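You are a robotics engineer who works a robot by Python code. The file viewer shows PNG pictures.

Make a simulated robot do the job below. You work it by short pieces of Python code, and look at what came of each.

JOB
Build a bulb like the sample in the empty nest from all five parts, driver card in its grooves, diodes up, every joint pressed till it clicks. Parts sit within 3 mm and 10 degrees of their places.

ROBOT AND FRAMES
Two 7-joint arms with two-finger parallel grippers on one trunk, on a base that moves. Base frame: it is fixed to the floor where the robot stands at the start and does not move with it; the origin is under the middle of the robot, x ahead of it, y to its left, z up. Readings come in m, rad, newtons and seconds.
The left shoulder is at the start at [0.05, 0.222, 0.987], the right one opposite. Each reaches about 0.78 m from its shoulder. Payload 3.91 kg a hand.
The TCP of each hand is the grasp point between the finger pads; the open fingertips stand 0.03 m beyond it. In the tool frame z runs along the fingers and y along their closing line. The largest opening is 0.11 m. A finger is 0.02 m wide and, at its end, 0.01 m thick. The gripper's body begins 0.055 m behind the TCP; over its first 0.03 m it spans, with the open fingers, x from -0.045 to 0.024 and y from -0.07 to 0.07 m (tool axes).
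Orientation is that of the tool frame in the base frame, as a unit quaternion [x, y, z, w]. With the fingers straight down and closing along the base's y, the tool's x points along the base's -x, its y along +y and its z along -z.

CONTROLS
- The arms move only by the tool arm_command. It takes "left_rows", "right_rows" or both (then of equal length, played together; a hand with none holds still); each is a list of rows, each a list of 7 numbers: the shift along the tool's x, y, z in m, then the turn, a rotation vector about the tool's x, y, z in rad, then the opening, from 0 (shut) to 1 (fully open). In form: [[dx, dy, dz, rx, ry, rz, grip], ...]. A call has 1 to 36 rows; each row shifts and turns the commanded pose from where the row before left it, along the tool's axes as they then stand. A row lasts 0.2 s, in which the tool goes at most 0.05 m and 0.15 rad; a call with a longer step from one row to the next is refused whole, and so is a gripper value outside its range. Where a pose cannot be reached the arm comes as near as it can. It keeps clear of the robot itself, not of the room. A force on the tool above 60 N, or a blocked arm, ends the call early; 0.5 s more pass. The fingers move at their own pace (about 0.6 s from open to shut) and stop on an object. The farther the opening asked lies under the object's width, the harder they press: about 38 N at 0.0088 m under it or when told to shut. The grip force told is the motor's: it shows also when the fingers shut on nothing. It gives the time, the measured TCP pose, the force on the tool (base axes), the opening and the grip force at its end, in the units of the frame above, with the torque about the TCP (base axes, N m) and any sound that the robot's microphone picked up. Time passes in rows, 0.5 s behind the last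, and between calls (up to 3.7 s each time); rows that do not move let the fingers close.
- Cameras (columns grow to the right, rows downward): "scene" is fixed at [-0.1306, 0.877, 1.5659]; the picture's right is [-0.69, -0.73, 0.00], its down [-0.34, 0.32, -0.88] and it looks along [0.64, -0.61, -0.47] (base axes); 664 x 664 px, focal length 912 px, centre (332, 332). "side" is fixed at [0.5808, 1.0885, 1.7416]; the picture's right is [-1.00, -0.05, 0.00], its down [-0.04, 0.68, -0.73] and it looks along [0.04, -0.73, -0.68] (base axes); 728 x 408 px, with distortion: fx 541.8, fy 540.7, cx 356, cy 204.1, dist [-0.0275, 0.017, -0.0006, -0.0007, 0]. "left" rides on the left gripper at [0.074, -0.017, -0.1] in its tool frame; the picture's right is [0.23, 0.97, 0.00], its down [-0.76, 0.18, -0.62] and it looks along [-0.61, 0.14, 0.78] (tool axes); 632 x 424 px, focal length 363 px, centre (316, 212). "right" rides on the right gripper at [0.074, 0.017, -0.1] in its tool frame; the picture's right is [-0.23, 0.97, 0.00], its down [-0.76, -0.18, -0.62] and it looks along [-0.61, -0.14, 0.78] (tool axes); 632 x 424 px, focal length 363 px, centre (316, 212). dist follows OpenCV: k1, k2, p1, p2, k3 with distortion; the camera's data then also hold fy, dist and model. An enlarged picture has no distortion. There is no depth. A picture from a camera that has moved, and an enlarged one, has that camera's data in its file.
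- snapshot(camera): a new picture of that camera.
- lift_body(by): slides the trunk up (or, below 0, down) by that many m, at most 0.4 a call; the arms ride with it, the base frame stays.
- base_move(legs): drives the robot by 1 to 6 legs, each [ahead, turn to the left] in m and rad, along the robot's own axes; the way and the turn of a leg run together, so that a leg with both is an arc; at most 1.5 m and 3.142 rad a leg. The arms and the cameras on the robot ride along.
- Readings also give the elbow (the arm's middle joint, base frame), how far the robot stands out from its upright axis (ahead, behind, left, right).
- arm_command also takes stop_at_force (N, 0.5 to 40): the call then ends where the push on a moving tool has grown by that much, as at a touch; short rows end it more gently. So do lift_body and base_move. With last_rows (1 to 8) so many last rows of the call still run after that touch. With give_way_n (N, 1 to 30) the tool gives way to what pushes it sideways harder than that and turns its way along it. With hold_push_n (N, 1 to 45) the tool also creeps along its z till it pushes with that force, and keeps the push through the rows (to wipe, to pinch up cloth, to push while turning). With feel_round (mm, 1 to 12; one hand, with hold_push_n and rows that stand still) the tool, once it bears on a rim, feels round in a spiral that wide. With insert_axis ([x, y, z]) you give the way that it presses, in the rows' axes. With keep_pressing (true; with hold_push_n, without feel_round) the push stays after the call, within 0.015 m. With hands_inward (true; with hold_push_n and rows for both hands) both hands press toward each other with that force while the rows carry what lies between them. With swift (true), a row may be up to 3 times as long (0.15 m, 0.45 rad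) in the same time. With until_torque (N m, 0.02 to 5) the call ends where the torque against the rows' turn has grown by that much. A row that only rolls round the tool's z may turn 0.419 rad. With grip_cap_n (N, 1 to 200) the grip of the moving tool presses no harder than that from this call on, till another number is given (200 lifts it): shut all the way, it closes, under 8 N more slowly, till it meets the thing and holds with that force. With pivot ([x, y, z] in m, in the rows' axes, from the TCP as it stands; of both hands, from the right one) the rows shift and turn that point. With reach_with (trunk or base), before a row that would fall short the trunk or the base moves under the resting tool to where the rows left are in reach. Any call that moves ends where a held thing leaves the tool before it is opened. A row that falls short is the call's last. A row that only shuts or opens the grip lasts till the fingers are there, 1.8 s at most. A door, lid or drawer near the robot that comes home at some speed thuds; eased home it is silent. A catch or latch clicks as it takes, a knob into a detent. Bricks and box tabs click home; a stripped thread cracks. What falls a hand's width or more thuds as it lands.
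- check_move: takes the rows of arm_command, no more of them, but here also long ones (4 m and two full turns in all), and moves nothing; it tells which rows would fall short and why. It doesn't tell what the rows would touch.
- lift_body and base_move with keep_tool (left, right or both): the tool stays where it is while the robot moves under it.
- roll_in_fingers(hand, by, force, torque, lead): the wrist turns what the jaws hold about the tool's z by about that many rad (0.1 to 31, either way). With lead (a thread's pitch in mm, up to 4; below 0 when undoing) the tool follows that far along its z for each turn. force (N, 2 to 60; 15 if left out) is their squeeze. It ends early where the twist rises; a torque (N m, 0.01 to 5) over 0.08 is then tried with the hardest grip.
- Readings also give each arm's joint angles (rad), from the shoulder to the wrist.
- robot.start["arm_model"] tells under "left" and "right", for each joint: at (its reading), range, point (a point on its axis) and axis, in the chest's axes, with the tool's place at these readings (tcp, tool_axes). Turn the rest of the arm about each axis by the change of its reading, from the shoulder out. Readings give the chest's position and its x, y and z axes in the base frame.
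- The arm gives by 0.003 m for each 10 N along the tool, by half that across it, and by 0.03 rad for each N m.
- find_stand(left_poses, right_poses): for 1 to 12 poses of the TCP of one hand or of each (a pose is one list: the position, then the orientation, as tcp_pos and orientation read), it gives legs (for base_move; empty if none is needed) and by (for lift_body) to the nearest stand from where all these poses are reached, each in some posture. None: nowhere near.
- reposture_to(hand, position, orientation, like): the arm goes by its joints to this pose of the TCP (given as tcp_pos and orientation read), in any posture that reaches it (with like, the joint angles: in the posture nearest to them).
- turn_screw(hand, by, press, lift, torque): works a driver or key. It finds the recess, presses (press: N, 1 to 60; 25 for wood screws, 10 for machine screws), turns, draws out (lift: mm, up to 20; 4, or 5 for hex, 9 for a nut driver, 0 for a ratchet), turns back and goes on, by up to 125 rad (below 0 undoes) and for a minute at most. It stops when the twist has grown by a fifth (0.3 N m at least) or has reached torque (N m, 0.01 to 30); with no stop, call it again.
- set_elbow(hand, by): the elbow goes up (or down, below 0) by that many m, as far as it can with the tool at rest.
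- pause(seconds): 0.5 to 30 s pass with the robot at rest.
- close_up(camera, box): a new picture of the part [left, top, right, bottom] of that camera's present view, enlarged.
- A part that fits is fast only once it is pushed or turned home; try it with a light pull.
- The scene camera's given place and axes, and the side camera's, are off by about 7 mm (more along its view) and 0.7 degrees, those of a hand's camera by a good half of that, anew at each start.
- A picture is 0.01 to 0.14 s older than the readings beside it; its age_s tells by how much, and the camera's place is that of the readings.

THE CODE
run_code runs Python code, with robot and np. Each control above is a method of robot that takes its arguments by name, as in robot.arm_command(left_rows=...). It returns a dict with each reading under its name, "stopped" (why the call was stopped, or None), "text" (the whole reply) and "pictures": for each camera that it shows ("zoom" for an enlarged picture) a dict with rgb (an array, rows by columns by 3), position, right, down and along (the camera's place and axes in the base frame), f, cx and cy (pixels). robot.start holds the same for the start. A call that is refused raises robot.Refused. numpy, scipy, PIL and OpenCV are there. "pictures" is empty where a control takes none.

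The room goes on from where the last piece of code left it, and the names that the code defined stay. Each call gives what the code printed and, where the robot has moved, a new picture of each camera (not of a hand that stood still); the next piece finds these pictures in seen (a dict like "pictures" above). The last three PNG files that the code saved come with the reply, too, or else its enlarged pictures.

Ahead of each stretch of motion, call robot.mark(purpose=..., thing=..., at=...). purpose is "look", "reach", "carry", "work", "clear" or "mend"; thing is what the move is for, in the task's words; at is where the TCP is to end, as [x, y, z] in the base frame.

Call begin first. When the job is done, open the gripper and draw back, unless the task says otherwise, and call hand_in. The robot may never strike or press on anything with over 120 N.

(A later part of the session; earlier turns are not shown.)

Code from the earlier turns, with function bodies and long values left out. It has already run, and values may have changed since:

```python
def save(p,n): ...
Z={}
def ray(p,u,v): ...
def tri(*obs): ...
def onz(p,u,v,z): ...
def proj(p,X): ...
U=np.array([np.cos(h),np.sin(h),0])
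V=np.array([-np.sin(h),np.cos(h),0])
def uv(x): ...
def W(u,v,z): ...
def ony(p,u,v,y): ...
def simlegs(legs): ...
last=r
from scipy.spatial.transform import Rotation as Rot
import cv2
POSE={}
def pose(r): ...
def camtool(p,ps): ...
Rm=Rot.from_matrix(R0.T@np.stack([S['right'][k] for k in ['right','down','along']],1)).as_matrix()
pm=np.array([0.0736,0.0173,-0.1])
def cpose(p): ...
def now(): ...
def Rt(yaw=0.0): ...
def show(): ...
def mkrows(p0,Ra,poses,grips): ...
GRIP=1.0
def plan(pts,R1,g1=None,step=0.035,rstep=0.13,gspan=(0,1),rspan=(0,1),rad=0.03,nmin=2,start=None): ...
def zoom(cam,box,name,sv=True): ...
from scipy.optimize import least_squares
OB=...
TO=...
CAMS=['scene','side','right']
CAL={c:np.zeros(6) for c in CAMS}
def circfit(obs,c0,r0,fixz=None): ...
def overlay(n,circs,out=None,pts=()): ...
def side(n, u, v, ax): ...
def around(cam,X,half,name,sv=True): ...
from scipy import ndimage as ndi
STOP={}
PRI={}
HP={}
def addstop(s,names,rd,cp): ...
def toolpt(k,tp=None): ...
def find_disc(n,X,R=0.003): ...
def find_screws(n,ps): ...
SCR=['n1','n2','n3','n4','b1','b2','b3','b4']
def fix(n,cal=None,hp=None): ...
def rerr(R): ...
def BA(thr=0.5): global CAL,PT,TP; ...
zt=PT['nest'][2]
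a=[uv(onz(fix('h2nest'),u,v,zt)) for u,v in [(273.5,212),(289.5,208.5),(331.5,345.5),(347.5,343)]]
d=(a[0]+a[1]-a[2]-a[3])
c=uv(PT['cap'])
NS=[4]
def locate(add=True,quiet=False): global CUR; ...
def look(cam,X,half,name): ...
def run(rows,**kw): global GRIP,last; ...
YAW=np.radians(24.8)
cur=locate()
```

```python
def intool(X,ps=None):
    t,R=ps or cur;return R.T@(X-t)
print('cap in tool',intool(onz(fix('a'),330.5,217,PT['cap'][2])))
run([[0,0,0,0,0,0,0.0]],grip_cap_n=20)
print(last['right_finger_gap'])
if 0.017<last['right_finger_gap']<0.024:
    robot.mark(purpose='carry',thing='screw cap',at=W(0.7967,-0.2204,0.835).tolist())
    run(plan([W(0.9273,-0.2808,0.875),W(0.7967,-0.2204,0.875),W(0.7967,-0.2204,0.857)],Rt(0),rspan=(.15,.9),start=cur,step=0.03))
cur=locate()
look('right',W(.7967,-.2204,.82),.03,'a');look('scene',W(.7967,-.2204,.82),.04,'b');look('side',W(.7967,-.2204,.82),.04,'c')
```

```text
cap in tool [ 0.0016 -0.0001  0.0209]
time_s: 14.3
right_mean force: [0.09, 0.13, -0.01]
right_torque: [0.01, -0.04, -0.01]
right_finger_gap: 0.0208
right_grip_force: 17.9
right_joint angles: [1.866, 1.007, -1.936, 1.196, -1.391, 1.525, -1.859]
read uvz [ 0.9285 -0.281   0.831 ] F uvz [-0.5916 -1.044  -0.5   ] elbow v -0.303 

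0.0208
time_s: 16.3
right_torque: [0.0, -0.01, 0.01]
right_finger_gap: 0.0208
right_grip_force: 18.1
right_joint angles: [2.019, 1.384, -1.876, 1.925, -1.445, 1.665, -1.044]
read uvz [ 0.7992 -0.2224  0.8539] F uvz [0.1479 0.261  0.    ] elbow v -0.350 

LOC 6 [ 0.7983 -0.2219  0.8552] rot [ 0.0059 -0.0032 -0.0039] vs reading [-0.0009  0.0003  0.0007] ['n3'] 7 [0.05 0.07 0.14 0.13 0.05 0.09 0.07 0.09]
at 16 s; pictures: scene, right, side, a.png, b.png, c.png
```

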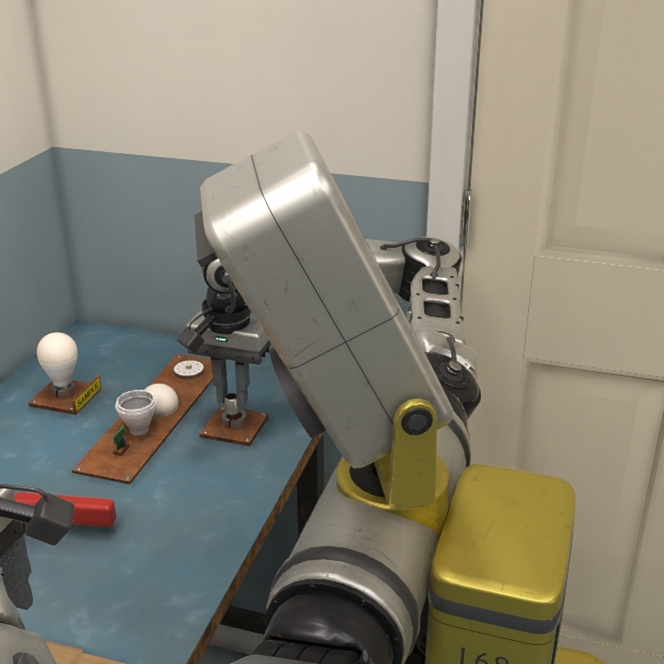

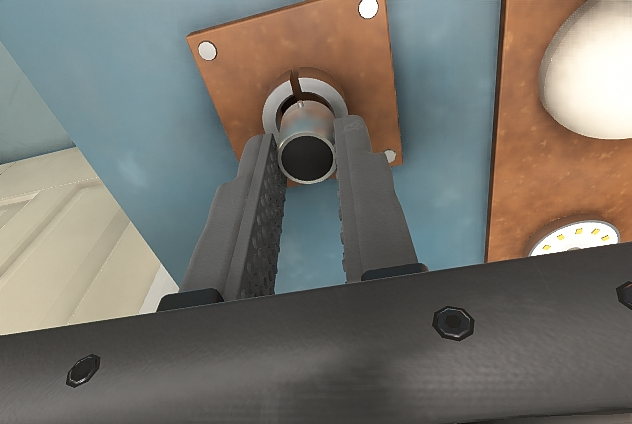

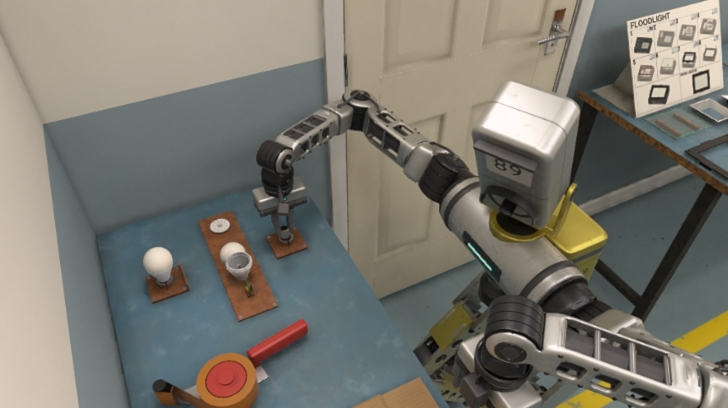

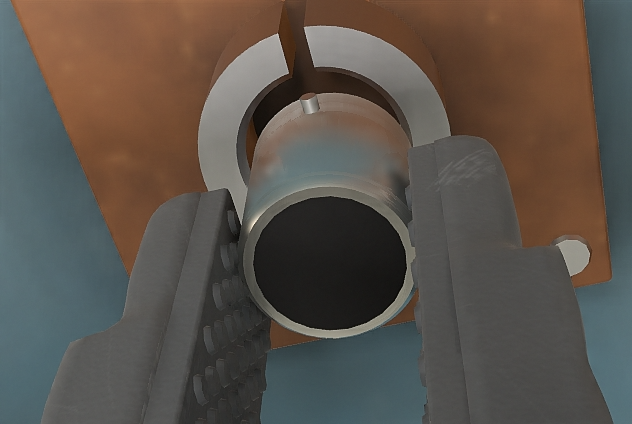

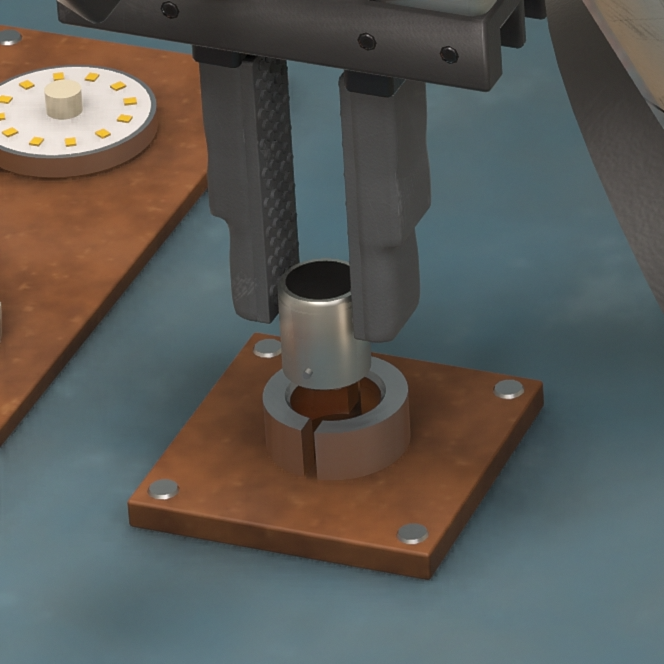

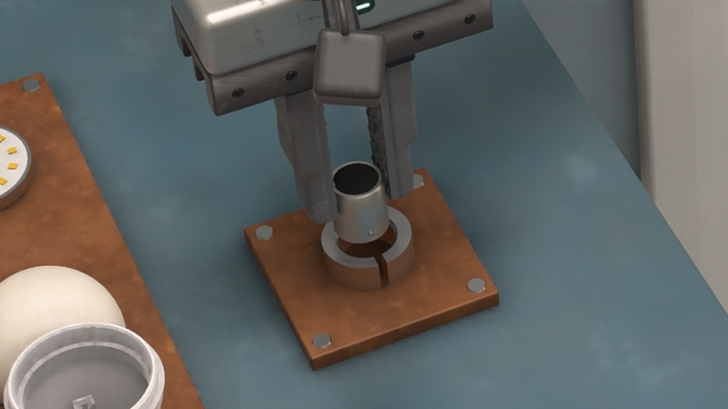

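```python
c,e=tri((fix('a'),331,263),(fix('b'),320,280),(fix('c'),356,179.5));print('cap top',uv(c),e,intool(c))
pn,e=tri((fix('a'),308.5,96.5),(fix('b'),307,372.5),(fix('c'),371,234));print('pin tip',uv(pn),e,intool(pn))
d=uv(pn-c);print('pin yaw',np.degrees(np.arctan2(-d[0],d[1])))
print(circfit({'a':[(198,140),(206,185),(230,65),(278,33),(305,26),(380,38),(430,80),(450,130)]},[.7966,-.2203,.8022],.018,0.8022))
print([uv(onz(fix('a'),u,v,.8022)) for u,v in [(278,33),(305,26),(289,74),(314,67)]])
```

```text
cap top [ 0.7984 -0.2195  0.8355] [np.float64(6.135221164047937e-05), np.float64(7.923321530164829e-05), np.float64(2.4690178768404406e-05)] [0.0023 0.0001 0.0196]
pin tip [ 0.7983 -0.2073  0.8161] [np.float64(0.00040676174718763414), np.float64(0.0004578515574661873), np.float64(0.00032603724079660975)] [ 0.0145 -0.0001  0.0392]
pin yaw 0.3685469355137103
(array([ 0.7967, -0.2205,  0.8023,  0.0179]), array([ 0.1,  0.3, -0.8, -0. ,  0.5,  0.2,  0. , -0.3]))
[array([ 0.7949, -0.2027,  0.8022]), array([ 0.7986, -0.2027,  0.8022]), array([ 0.7948, -0.2083,  0.8022]), array([ 0.7983, -0.2082,  0.8022])]
at 16 s; pictures: none, as the robot has not moved
```

```python
NEST=np.array([0.7967,-0.2205])
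held=intool(c)
def target(held,z,R,xy=None):
    xy=NEST if xy is None else xy
    return W(xy[0],xy[1],z)-R@held
Rk=cur[1]
run(plan([target(held,0.8298,Rk)],Rk,start=cur,nmin=2))
cur=locate();print('cap',uv(cur[0]+cur[1]@held))
Rk=cur[1];err=uv(cur[0]+cur[1]@held)[:2]-NEST
if np.linalg.norm(err)<0.0012:
    ps=[(target(held,z,Rk),Rk) for z in [0.8285,0.826,0.822,0.818,0.8155,0.814,0.8128,0.8116]]
    run(mkrows(*cur,ps,[0]*len(ps)),stop_at_force=6)
    cur=locate();print('cap',uv(cur[0]+cur[1]@held))
look('right',W(.7967,-.2204,.81),.03,'a');look('scene',W(.7967,-.2204,.82),.04,'b');look('side',W(.7967,-.2204,.82),.04,'c')
```

```text
time_s: 17.1
right_torque: [-0.01, -0.01, -0.03]
right_finger_gap: 0.0208
right_grip_force: 18.2
right_joint angles: [2.009, 1.393, -1.88, 1.929, -1.454, 1.655, -1.051]
read uvz [ 0.7978 -0.2238  0.8495] F uvz [ 0.5713 -0.2088  0.1   ] elbow v -0.349 

LOC 7 [ 0.7972 -0.2231  0.8506] rot [ 0.0041 -0.0038 -0.0019] vs reading [-0.0005  0.001   0.0011] ['n3'] 7 [0.06 0.05 0.07 0.06 0.07 0.05 0.04 0.03]
cap [ 0.7973 -0.2207  0.831 ]
time_s: 19.3
right_torque: [0.01, -0.03, -0.02]
right_finger_gap: 0.0208
right_grip_force: 18.3
right_joint angles: [1.97, 1.395, -1.892, 1.937, -1.478, 1.618, -1.045]
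stopped in row 8 (right hand): the force on the tool changed by as much as was asked; the commanded pose now lies on the row's line, as far along as the tool got
read uvz [ 0.7975 -0.223   0.8332] F uvz [-0.2465 -0.435   1.8   ] elbow v -0.348 

LOC 8 [ 0.7965 -0.2225  0.8342] rot [ 0.0024  0.0025 -0.0022] vs reading [-0.0008  0.001   0.0004] ['n3', 'n4'] 7 [0.06 0.08 0.06 0.04 0.05 0.03 0.03 0.05 0.01]
cap [ 0.7965 -0.2202  0.8146]
at 19 s; pictures: scene, right, side, a.png, b.png, c.png
```

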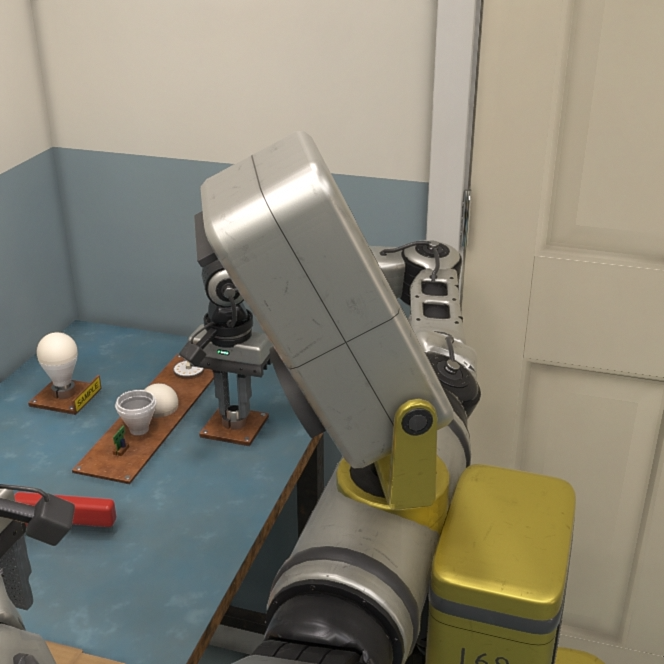

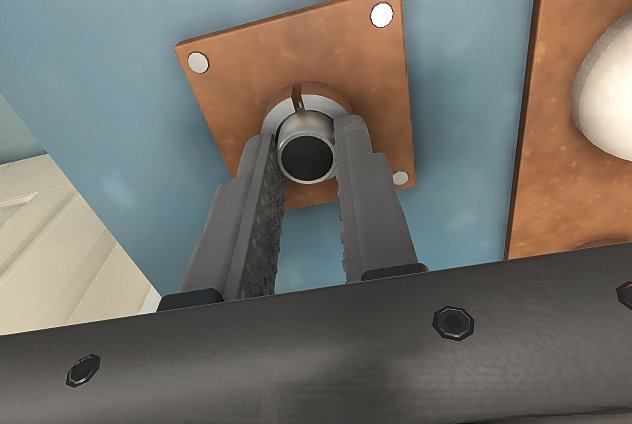

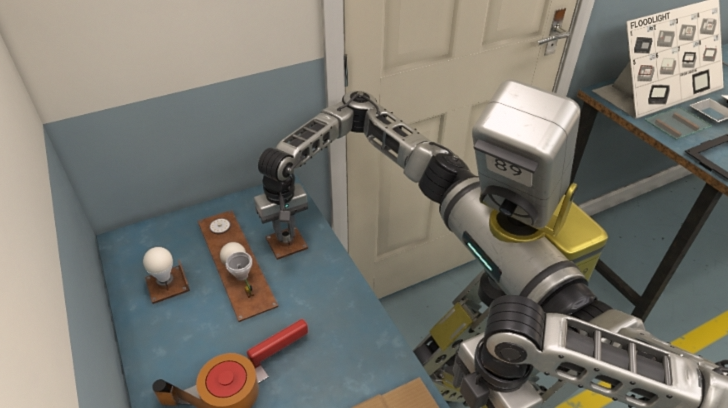

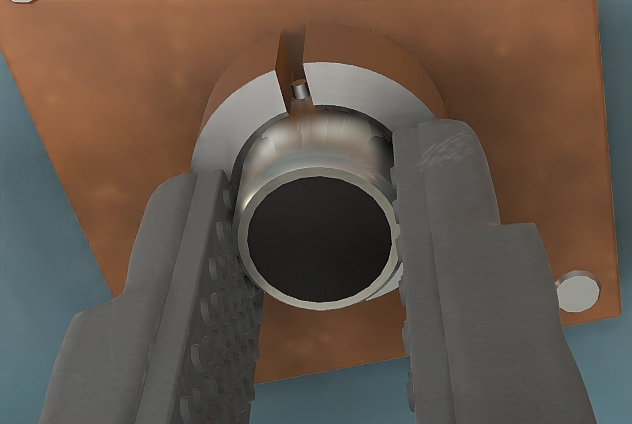

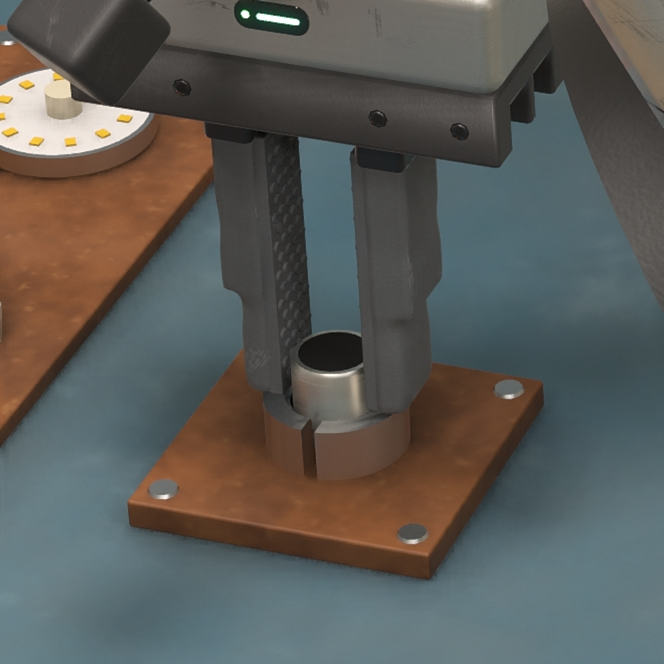

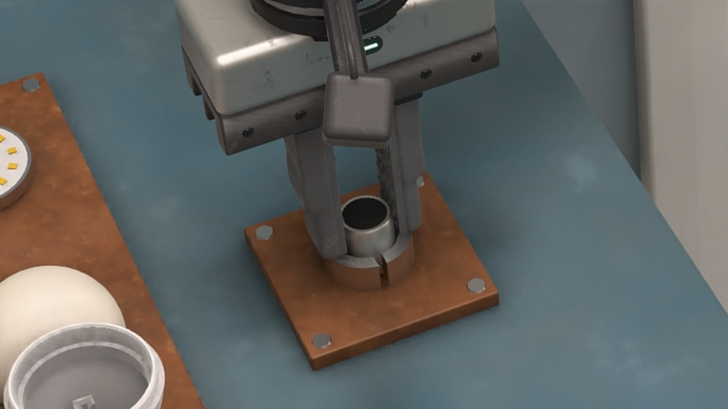

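```python
x,e=circfit({'h2hous':[(137,262),(492,230),(325,91),(303,407)],'sA':[(161,200),(390,169),(290,122),(258,247)],'dA':[(253,149),(335,82),(315,194)]},[.926,-.17,.84],.026);print('rim',x,e);HX=x[:2]
print('profile');
for q in [(154,213),(399,195),(161,243),(395,225),(235,353),(355,340),(240,372),(355,358)]:print(q,side('sA',*q,HX))
print('shoulder',circfit({'sA':[(154,215),(399,190),(250,270),(330,257),(190,256)],'h2hous':[(121,250),(325,63),(500,205)]},[*HX,.833],.0285))
print('neck bottom',circfit({'sA':[(240,371),(292,393),(354,362),(262,388),(330,385)],'h2hous':[(283,38),(215,72)]},[*HX,.786],.0135))
x,e=circfit({'sC':[(180,257),(220,272),(265,275),(330,266),(380,245)],'dC':[(240,196),(275,201),(320,192),(360,168)]},[1.085,-.22,.86],.0285);print('sample joint',x,e);SX=x[:2]
print('sample neck',circfit({'sC':[(262,390),(310,402),(345,396),(370,375)],'dC':[(305,247),(325,251),(350,242)]},[*SX,.806],.0135))
print('sample top',side('sC',285,75,SX))
g,e=tri((fix('h2hous'),305,251.5),(fix('dA'),326,157));print('far groove',uv(g),e)
a=[uv(onz(fix('h2hous'),u,v,g[2])) for u,v in [(283,256),(327,247),(262,122),(308,113)]];print(np.array(a))
d=a[2]+a[3]-a[0]-a[1];print('groove yaw',np.degrees(np.arctan2(-d[0],d[1])))
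print('dome',circfit({'sA':[(400,286),(450,280),(500,259),(530,228)],'h3cap':[(245,63),(130,20),(350,22),(190,55),(300,54)]},[.926,-.228,.787],.0285))
overlay('sA',[(*HX,.8385,.027),(*HX,.8335,.0285),(*HX,.826,.028),(*HX,.786,.0135)])
save(cv2.resize(Z['h2hous']['rgb'][80:290,190:400],None,fx=4,fy=4,interpolation=cv2.INTER_CUBIC),'g.png')
```

```text
rim [ 0.9257 -0.1651  0.8384  0.0271] [-1.5 -1.2  1.1  0.7 -0.5  0.3  1.7  0.8 -0.2  0.2  1. ]
profile
(154, 213) [0.0291 0.8353]
(399, 195) [0.0286 0.8309]
(161, 243) [0.0284 0.8266]
(395, 225) [0.0269 0.8224]
(235, 353) [0.0147 0.7919]
(355, 340) [0.0142 0.7907]
(240, 372) [0.0141 0.7862]
(355, 358) [0.0136 0.7854]
shoulder (array([ 0.9257, -0.1649,  0.8333,  0.0291]), array([-0.1, -0.7,  0.8,  0.9, -1.9,  0.2,  0.1,  0.4]))
neck bottom (array([ 0.9259, -0.1656,  0.7868,  0.014 ]), array([ 0.3,  0.1, -0.4, -1.3,  1.2,  0.2, -0.1]))
sample joint [ 1.0851 -0.2209  0.8569  0.0314] [ 0.4  0.  -0.3  0.5 -0.2 -0.1 -0.4 -0.2  0.1]
sample neck (array([ 1.0844, -0.2187,  0.81  ,  0.014 ]), array([ 1.1, -0.7,  1.4, -0.3, -1. , -0.1, -0.9]))
sample top [0.0039 0.8962]
far groove [ 0.9259 -0.1778  0.814 ] [np.float64(8.828506924236931e-05), np.float64(8.828506924227486e-05)]
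[[ 0.9221 -0.1778  0.814 ]
 [ 0.9295 -0.1777  0.814 ]
 [ 0.9221 -0.1529  0.814 ]
 [ 0.9294 -0.153   0.814 ]]
groove yaw 0.07321851298200423
dome (array([ 0.926 , -0.2289,  0.7903,  0.0331]), array([ 1.2,  2.3,  0.5, -4.7,  1.3, -0.8, -2.9,  2. ,  1.5]))
at 19 s; pictures: sA_o.png, g.png
```

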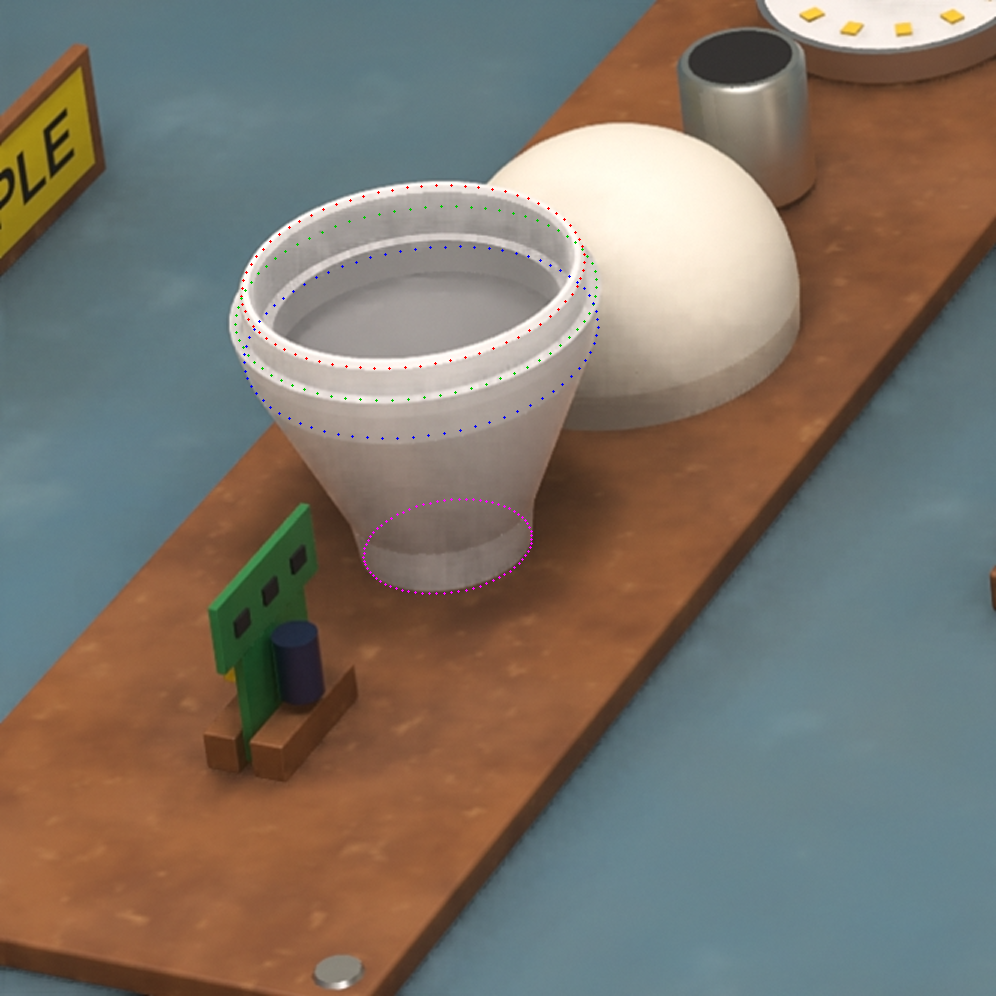

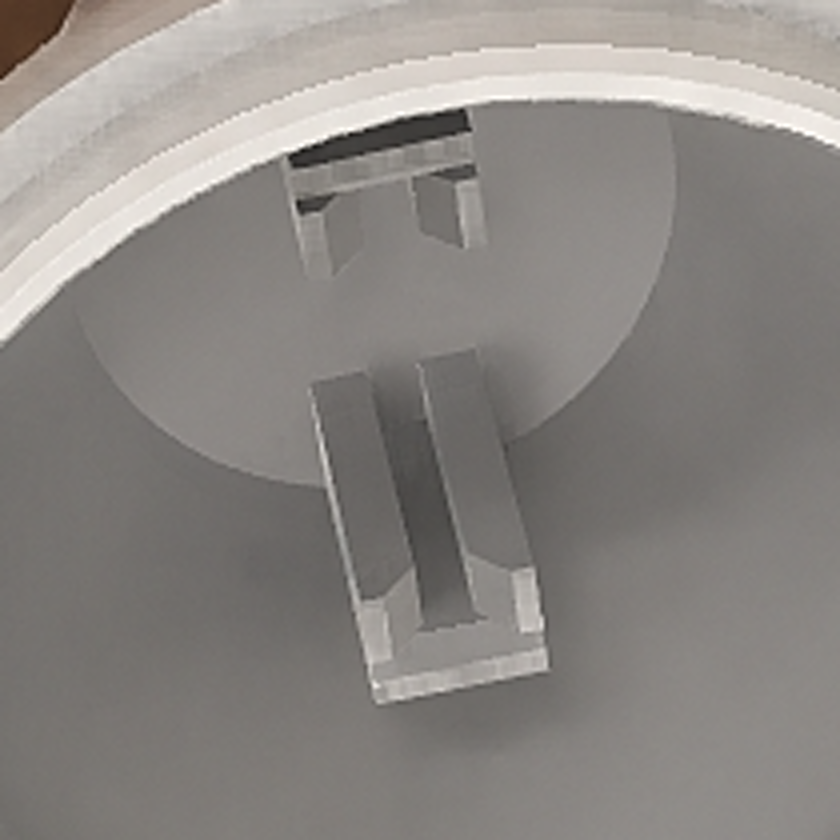

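```python
robot.mark(purpose='clear',thing='screw cap',at=cur[0].tolist())
run([[0,0,0,0,0,0,0.32]])
robot.mark(purpose='reach',thing='housing',at=W(0.9258,-0.1652,0.854).tolist())
u0=uv(cur[0])
run(plan([W(u0[0],u0[1],0.895),W(0.9258,-0.1652,0.895),W(0.9258,-0.1652,0.854)],Rt(0),g1=0.72,gspan=(0,.6),start=cur,step=0.028))
cur=locate()
look('right',W(.9258,-.1652,.83),.04,'a');look('scene',W(.9258,-.1652,.82),.04,'b');look('side',W(.7967,-.2204,.81),.04,'c')
```

```text
time_s: 19.9
right_mean force: [0.13, -0.14, 0.29]
right_torque: [-0.04, -0.01, -0.02]
right_finger_gap: 0.036
right_grip_force: 0.1
right_joint angles: [1.97, 1.395, -1.89, 1.941, -1.478, 1.618, -1.042]
read uvz [ 0.7964 -0.2214  0.8328] F uvz [-0.1595 -0.4843  0.1   ] elbow v -0.352 

time_s: 22.3
right_torque: [-0.03, -0.01, -0.02]
right_finger_gap: 0.0786
right_grip_force: 0.0
right_joint angles: [1.876, 0.915, -1.847, 1.449, -1.388, 1.562, -1.07]
read uvz [ 0.9232 -0.1664  0.8518] F uvz [0.2842 0.2987 0.3   ] elbow v -0.286 

LOC 9 [ 0.923  -0.1661  0.8527] rot [-0.0028 -0.0018 -0.0038] vs reading [-0.0003  0.0004  0.0005] [] 7 [0.17 0.14 0.11 0.45 0.1  0.11 0.1 ]
at 22 s; pictures: scene, right, side, a.png, b.png, c.png
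```

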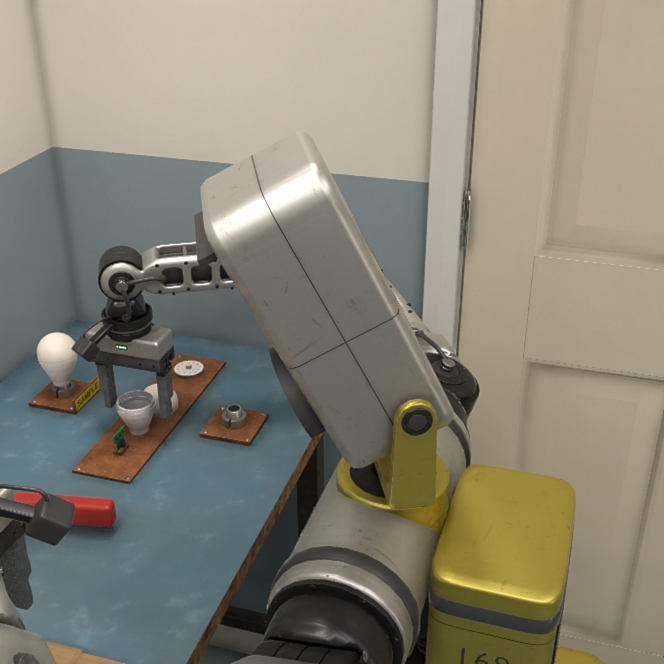

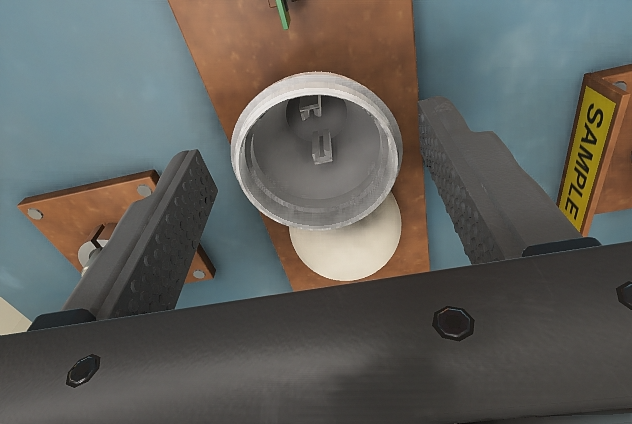

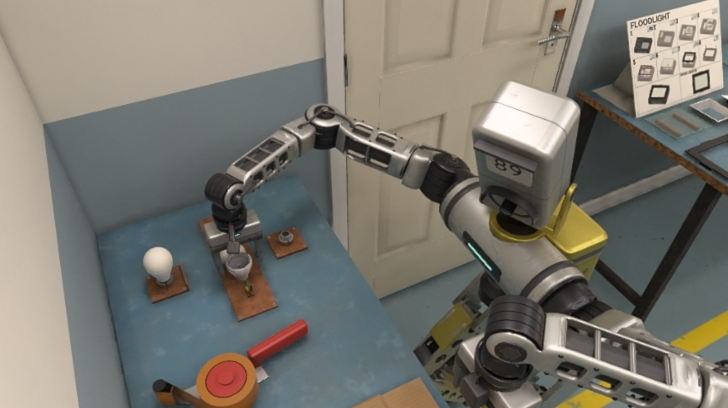

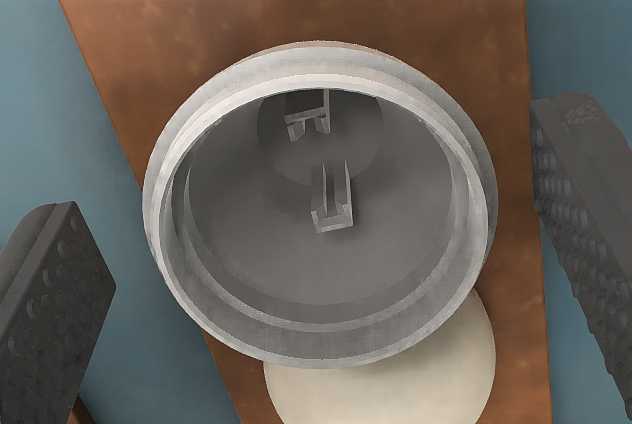

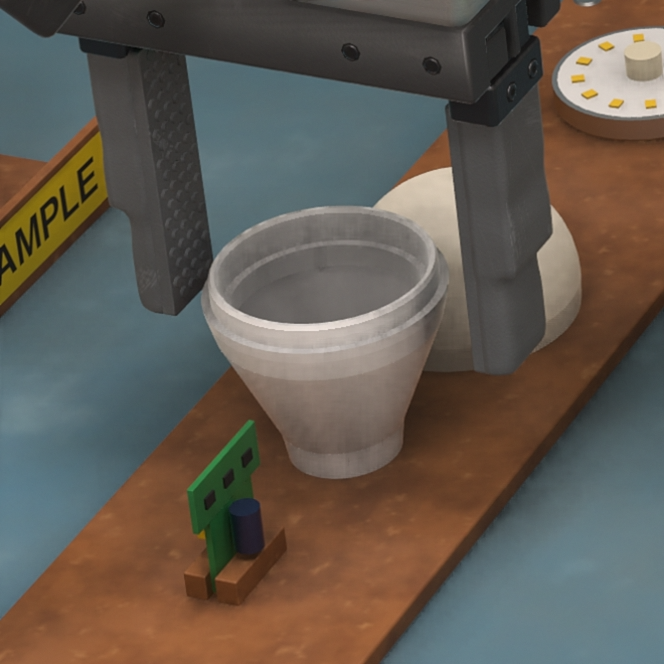

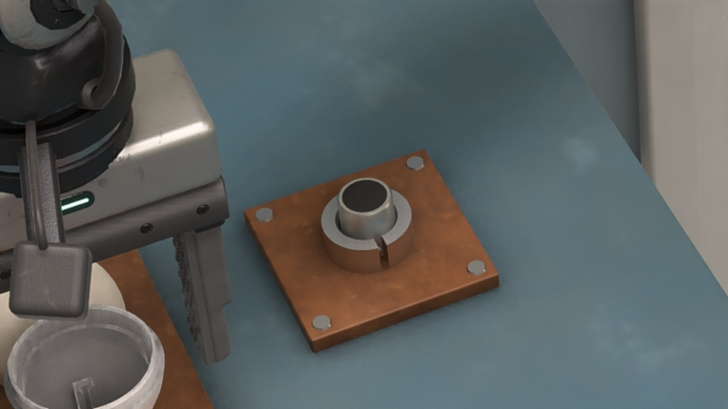

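```python
print(circfit({'a':[(159,225),(488,205),(320,74),(320,369)]},[.926,-.165,.8384],.027,.8384))
print('cap',uv(onz(fix('c'),365,195.5,.8142)))
run([[0.0008,0.0032,0,0,0,0,0.62],[0,0,0,0,0,0,0.0]],grip_cap_n=30)
cur=locate()
if 0.052<last['right_finger_gap']<0.06:
    robot.mark(purpose='carry',thing='housing',at=W(0.7967,-0.2205,0.88).tolist())
    u0=uv(cur[0])
    run(plan([W(u0[0],u0[1],0.902),W(0.7957,-0.2205,0.902),W(0.7957,-0.2205,0.887)],Rt(0),start=cur,step=0.028))
    cur=locate()
look('right',W(.7967,-.2204,.865),.04,'a');look('scene',W(.7967,-.2204,.84),.04,'b');look('side',W(.7967,-.2204,.84),.04,'c')
```

```text
(array([ 0.9266, -0.1655,  0.8384,  0.0267]), array([-2.6, -2.4,  2.7,  3.2]))
cap [ 0.7962 -0.2208  0.8142]
time_s: 23.4
right_torque: [0.0, 0.0, 0.05]
right_finger_gap: 0.0569
right_grip_force: 28.6
right_joint angles: [1.871, 0.899, -1.845, 1.429, -1.386, 1.56, -1.073]
read uvz [ 0.9289 -0.1635  0.8515] F uvz [ 0.7047  0.6351 -0.4   ] elbow v -0.281 

LOC 10 [ 0.9268 -0.1634  0.8528] rot [-0.0024 -0.0013 -0.0034] vs reading [-0.0016  0.0009  0.001 ] ['n4'] 7 [0.01 0.1  0.05 0.03 0.33 0.11 0.14 0.06]
time_s: 25.7
right_torque: [0.01, 0.01, 0.02]
right_finger_gap: 0.0569
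right_grip_force: 28.3
right_joint angles: [2.019, 1.361, -1.766, 1.906, -1.407, 1.768, -1.037]
read uvz [ 0.7971 -0.2194  0.889 ] F uvz [-0.087   0.0493 -0.8   ] elbow v -0.348 

LOC 11 [ 0.7972 -0.219   0.8893] rot [-0.0032 -0.0022  0.0034] vs reading [-0.0003  0.0011  0.0004] ['n3'] 7 [0.1  0.16 0.04 0.04 0.07 0.08 0.07 0.12]
at 26 s; pictures: scene, right, side, a.png, b.png, c.png
```

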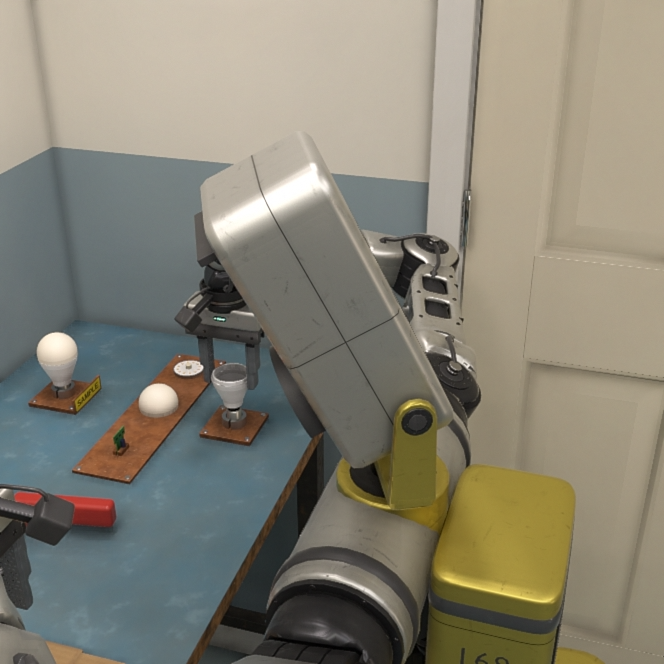

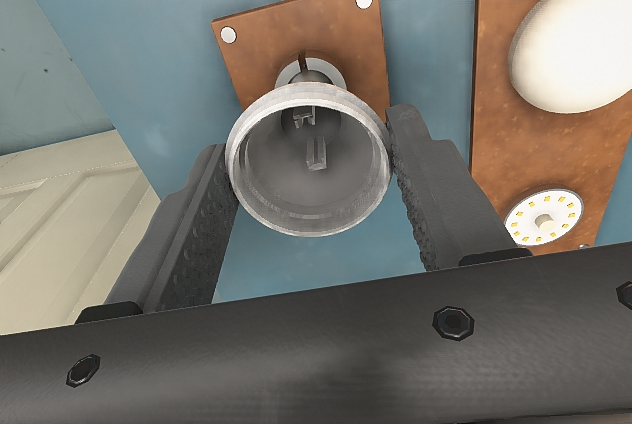

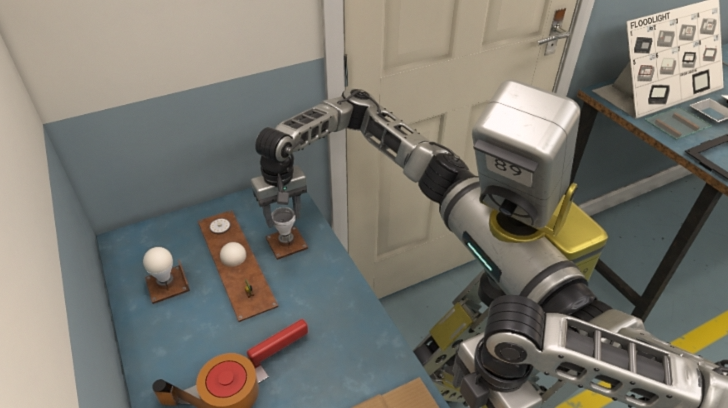

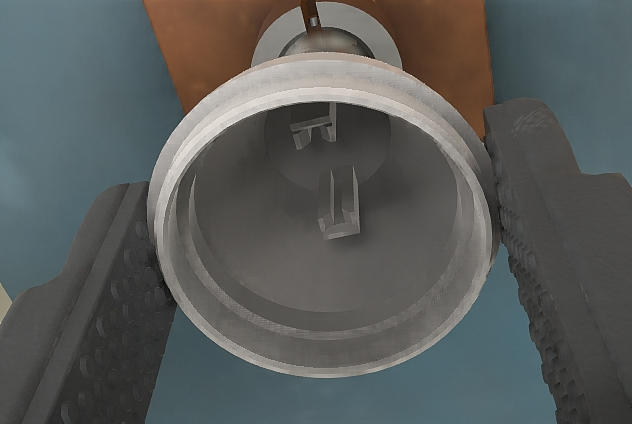

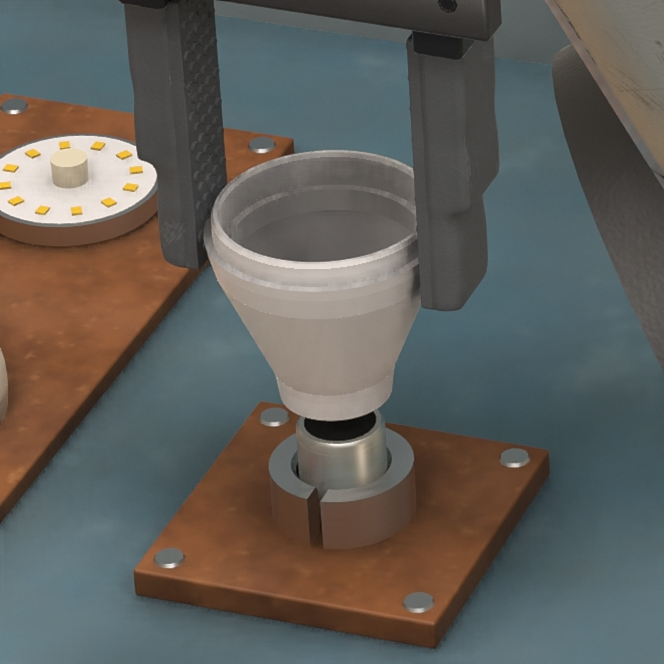

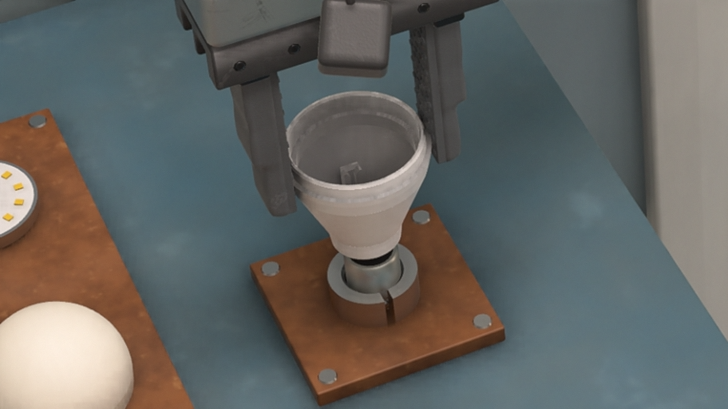

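```python
print('rim',circfit({'a':[(163,235),(492,215),(326,87),(326,378)],'b':[(211,222),(335,151),(310,269)],'c':[(286,140),(423,130),(357,91),(345,189)]},[.797,-.22,.875],.027))
print('neck',circfit({'b':[(281,400),(333,421),(393,393),(305,416),(368,414)],'c':[(365,260),(335,246),(398,237)]},[.797,-.22,.822],.0138))
g1,e=tri((fix('a'),343,236),(fix('c'),350,163.5));print('far groove',uv(g1),e,'near',uv(onz(fix('a'),310,120,g1[2])))
overlay('b',[(.797,-.2212,.875,.027),(.797,-.2212,.8226,.0137),(.7963,-.2208,.8142,.0102)]);overlay('c',[(.797,-.2212,.875,.027),(.797,-.2212,.8226,.0137),(.7963,-.2208,.8142,.0102)]);overlay('a',[(.797,-.2212,.875,.027),(.797,-.2212,.8226,.0137),(.7963,-.2208,.8142,.0102)])
```

```text
rim (array([ 0.7976, -0.2211,  0.8748,  0.0268]), array([-3.5, -2.2,  2.8,  3. ,  0.1,  1.7,  1.6, -2.6,  0.6,  1.7, -0.1]))
neck (array([ 0.7973, -0.2221,  0.8222,  0.0138]), array([ 1.2,  0.3,  0.7, -0.8,  0.1,  0.9, -1.7, -1.6]))
far groove [ 0.7973 -0.2322  0.8524] [np.float64(0.00040338926048311385), np.float64(0.0004033892604832711)] near [ 0.7973 -0.2081  0.8524]
at 26 s; pictures: b_o.png, c_o.png, a_o.png
```

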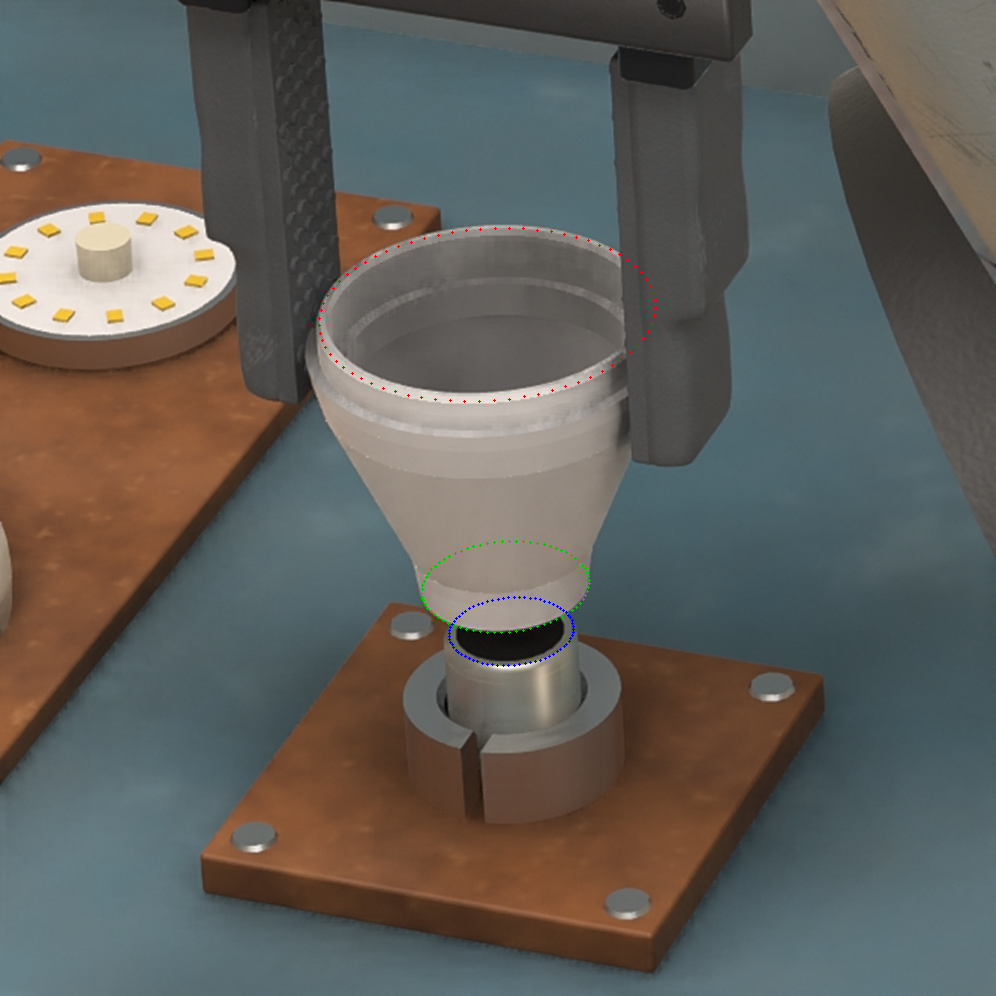

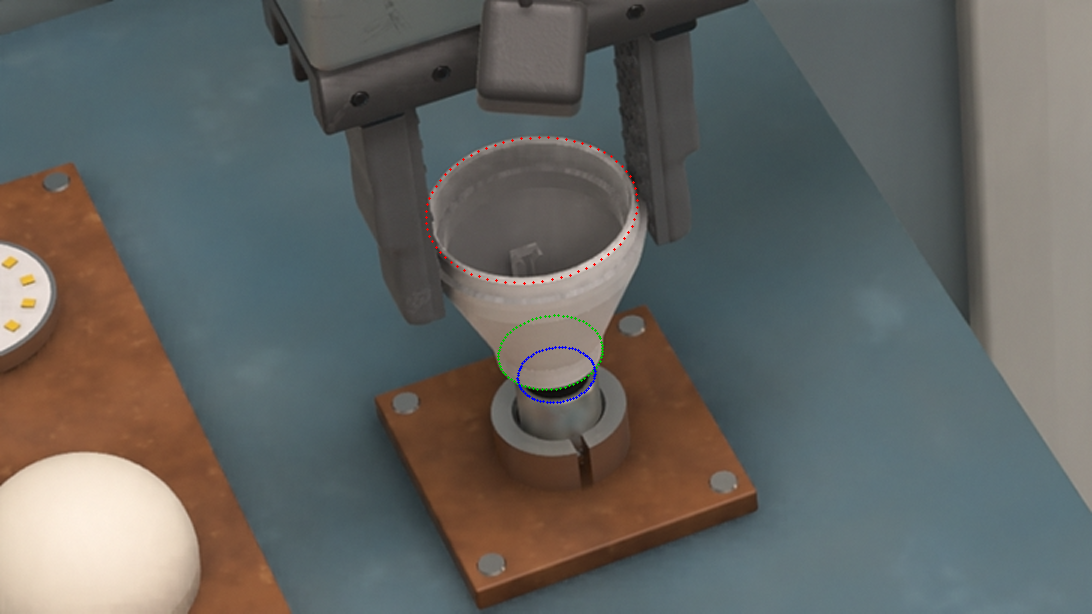

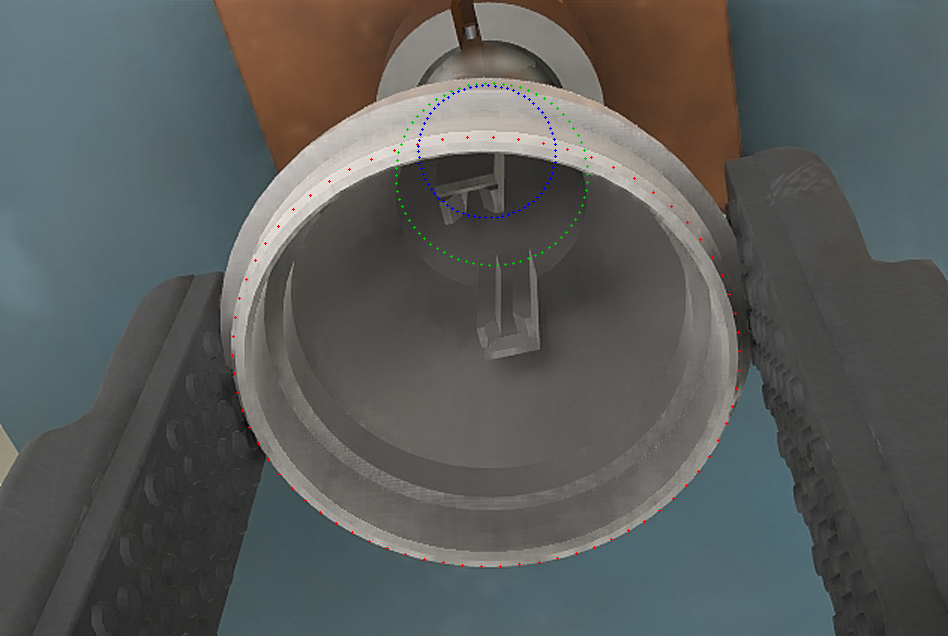

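```python
held=intool(W(.7973,-.2213,.8225));Rk=cur[1];CX=[.7964,-.2207]
ps=[(target(held,z,Rk,CX),Rk) for z in [0.819,0.816,0.8135,0.8115,0.8095,0.808,0.8065]]
run(mkrows(*cur,ps,[0]*len(ps)),stop_at_force=6)
cur=locate();print('neck',uv(cur[0]+cur[1]@held))
look('right',W(.7967,-.2204,.86),.04,'a');look('scene',W(.7967,-.2204,.84),.04,'b');look('side',W(.7967,-.2204,.84),.04,'c')
```

```text
time_s: 27.7
right_torque: [0.13, 0.08, -0.04]
right_finger_gap: 0.0569
right_grip_force: 28.4
right_joint angles: [1.988, 1.377, -1.773, 1.918, -1.424, 1.733, -1.042]
heard: snap
stopped in row 7 (right hand): the force on the tool changed by as much as was asked; the commanded pose now lies on the row's line, as far along as the tool got
read uvz [ 0.7957 -0.2199  0.8736] F uvz [-0.1073  2.2447  1.    ] elbow v -0.347 

LOC 12 [ 0.7965 -0.2196  0.8754] rot [ 0.0028 -0.0031  0.0063] vs reading [ 0.0001 -0.0001  0.0011] ['n3'] 7 [0.02 0.06 0.08 0.07 0.07 0.04 0.04 0.06]
neck [ 0.7967 -0.2216  0.8086]
at 28 s; pictures: scene, right, side, a.png, b.png, c.png
```

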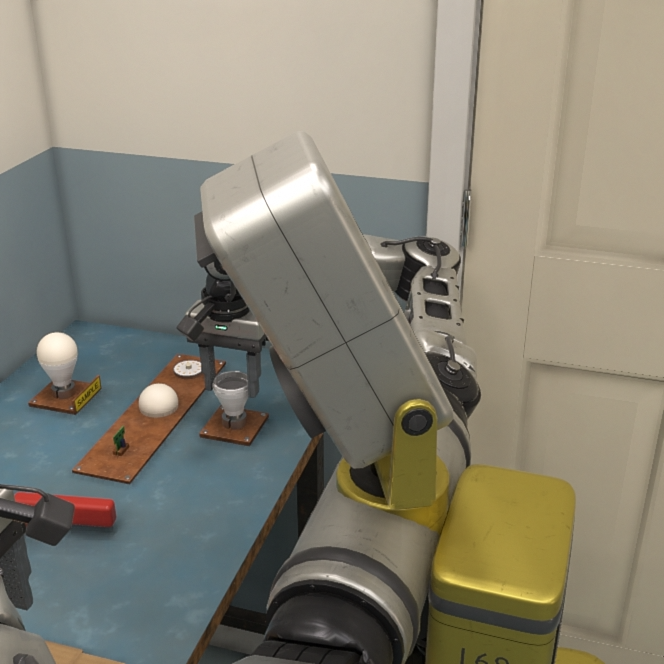

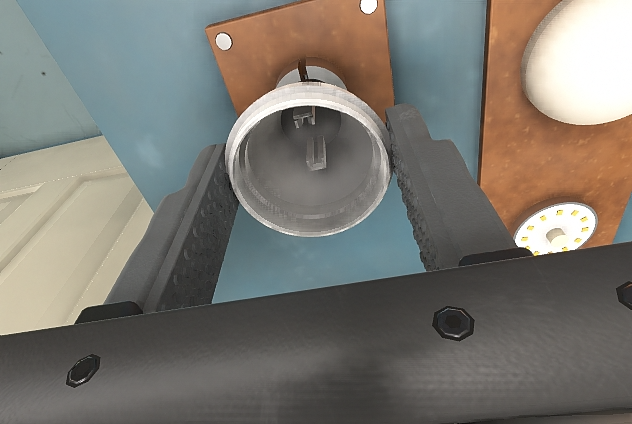

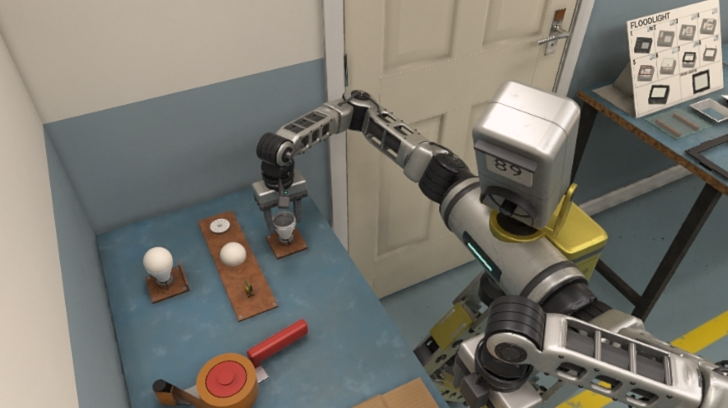

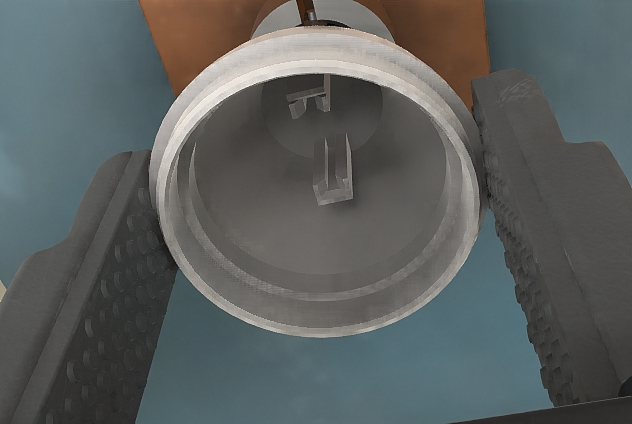

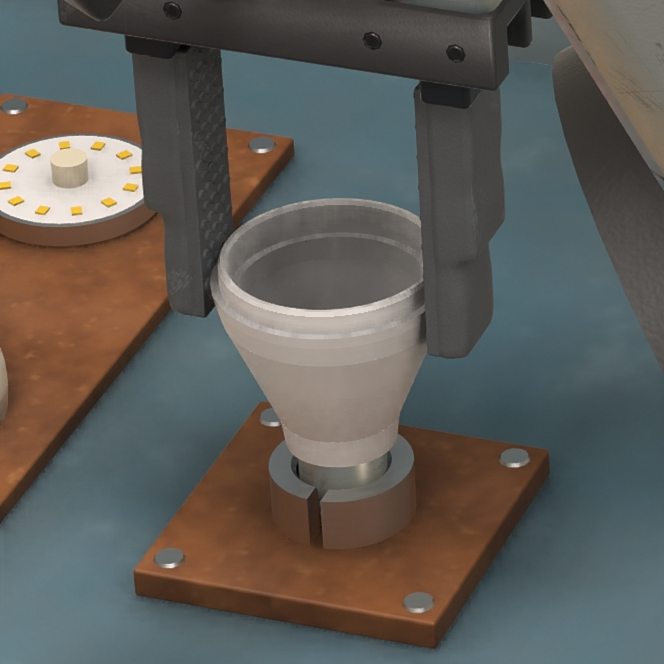

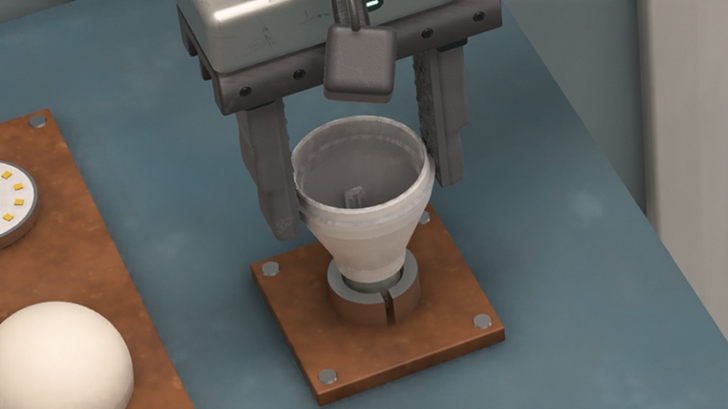

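```python
robot.mark(purpose='work',thing='housing',at=(cur[0]+[0,0,.003]).tolist())
def pinviews(tag):
    a=around('side',W(.7967,-.2085,.80),.01,'pd'+tag,False);b=zoom('right',[255,35,361,106],'pr'+tag,False);STOP['pr'+tag]=CUR
    return np.hstack([cv2.resize(a['rgb'][134:275,264:464],None,fx=3,fy=3,interpolation=cv2.INTER_CUBIC),b['rgb'][:423]])
A=pinviews('0')
run([[0.0003,0.0002,-0.0015,0,0,0,0],[0.0002,0,-0.002,0,0,0,0]],stop_at_force=5)
cur=locate();print('neck',uv(cur[0]+cur[1]@held))
save(np.vstack([A,pinviews('1')]),'pull.png')
```

```text
time_s: 28.4
right_torque: [0.09, 0.02, 0.04]
right_finger_gap: 0.0569
right_grip_force: 28.2
right_joint angles: [1.991, 1.375, -1.768, 1.916, -1.419, 1.742, -1.04]
read uvz [ 0.7966 -0.2189  0.8776] F uvz [ 0.1856  0.1247 -0.1   ] elbow v -0.347 

LOC 13 [ 0.7965 -0.2195  0.8783] rot [ 0.0026 -0.0026  0.0056] vs reading [0.     0.0004 0.0003] ['n3'] 7 [0.06 0.3  0.23 0.21 0.21 0.2  0.11 0.21]
neck [ 0.7966 -0.2215  0.8115]
at 28 s; pictures: scene, right, side, pull.png
```

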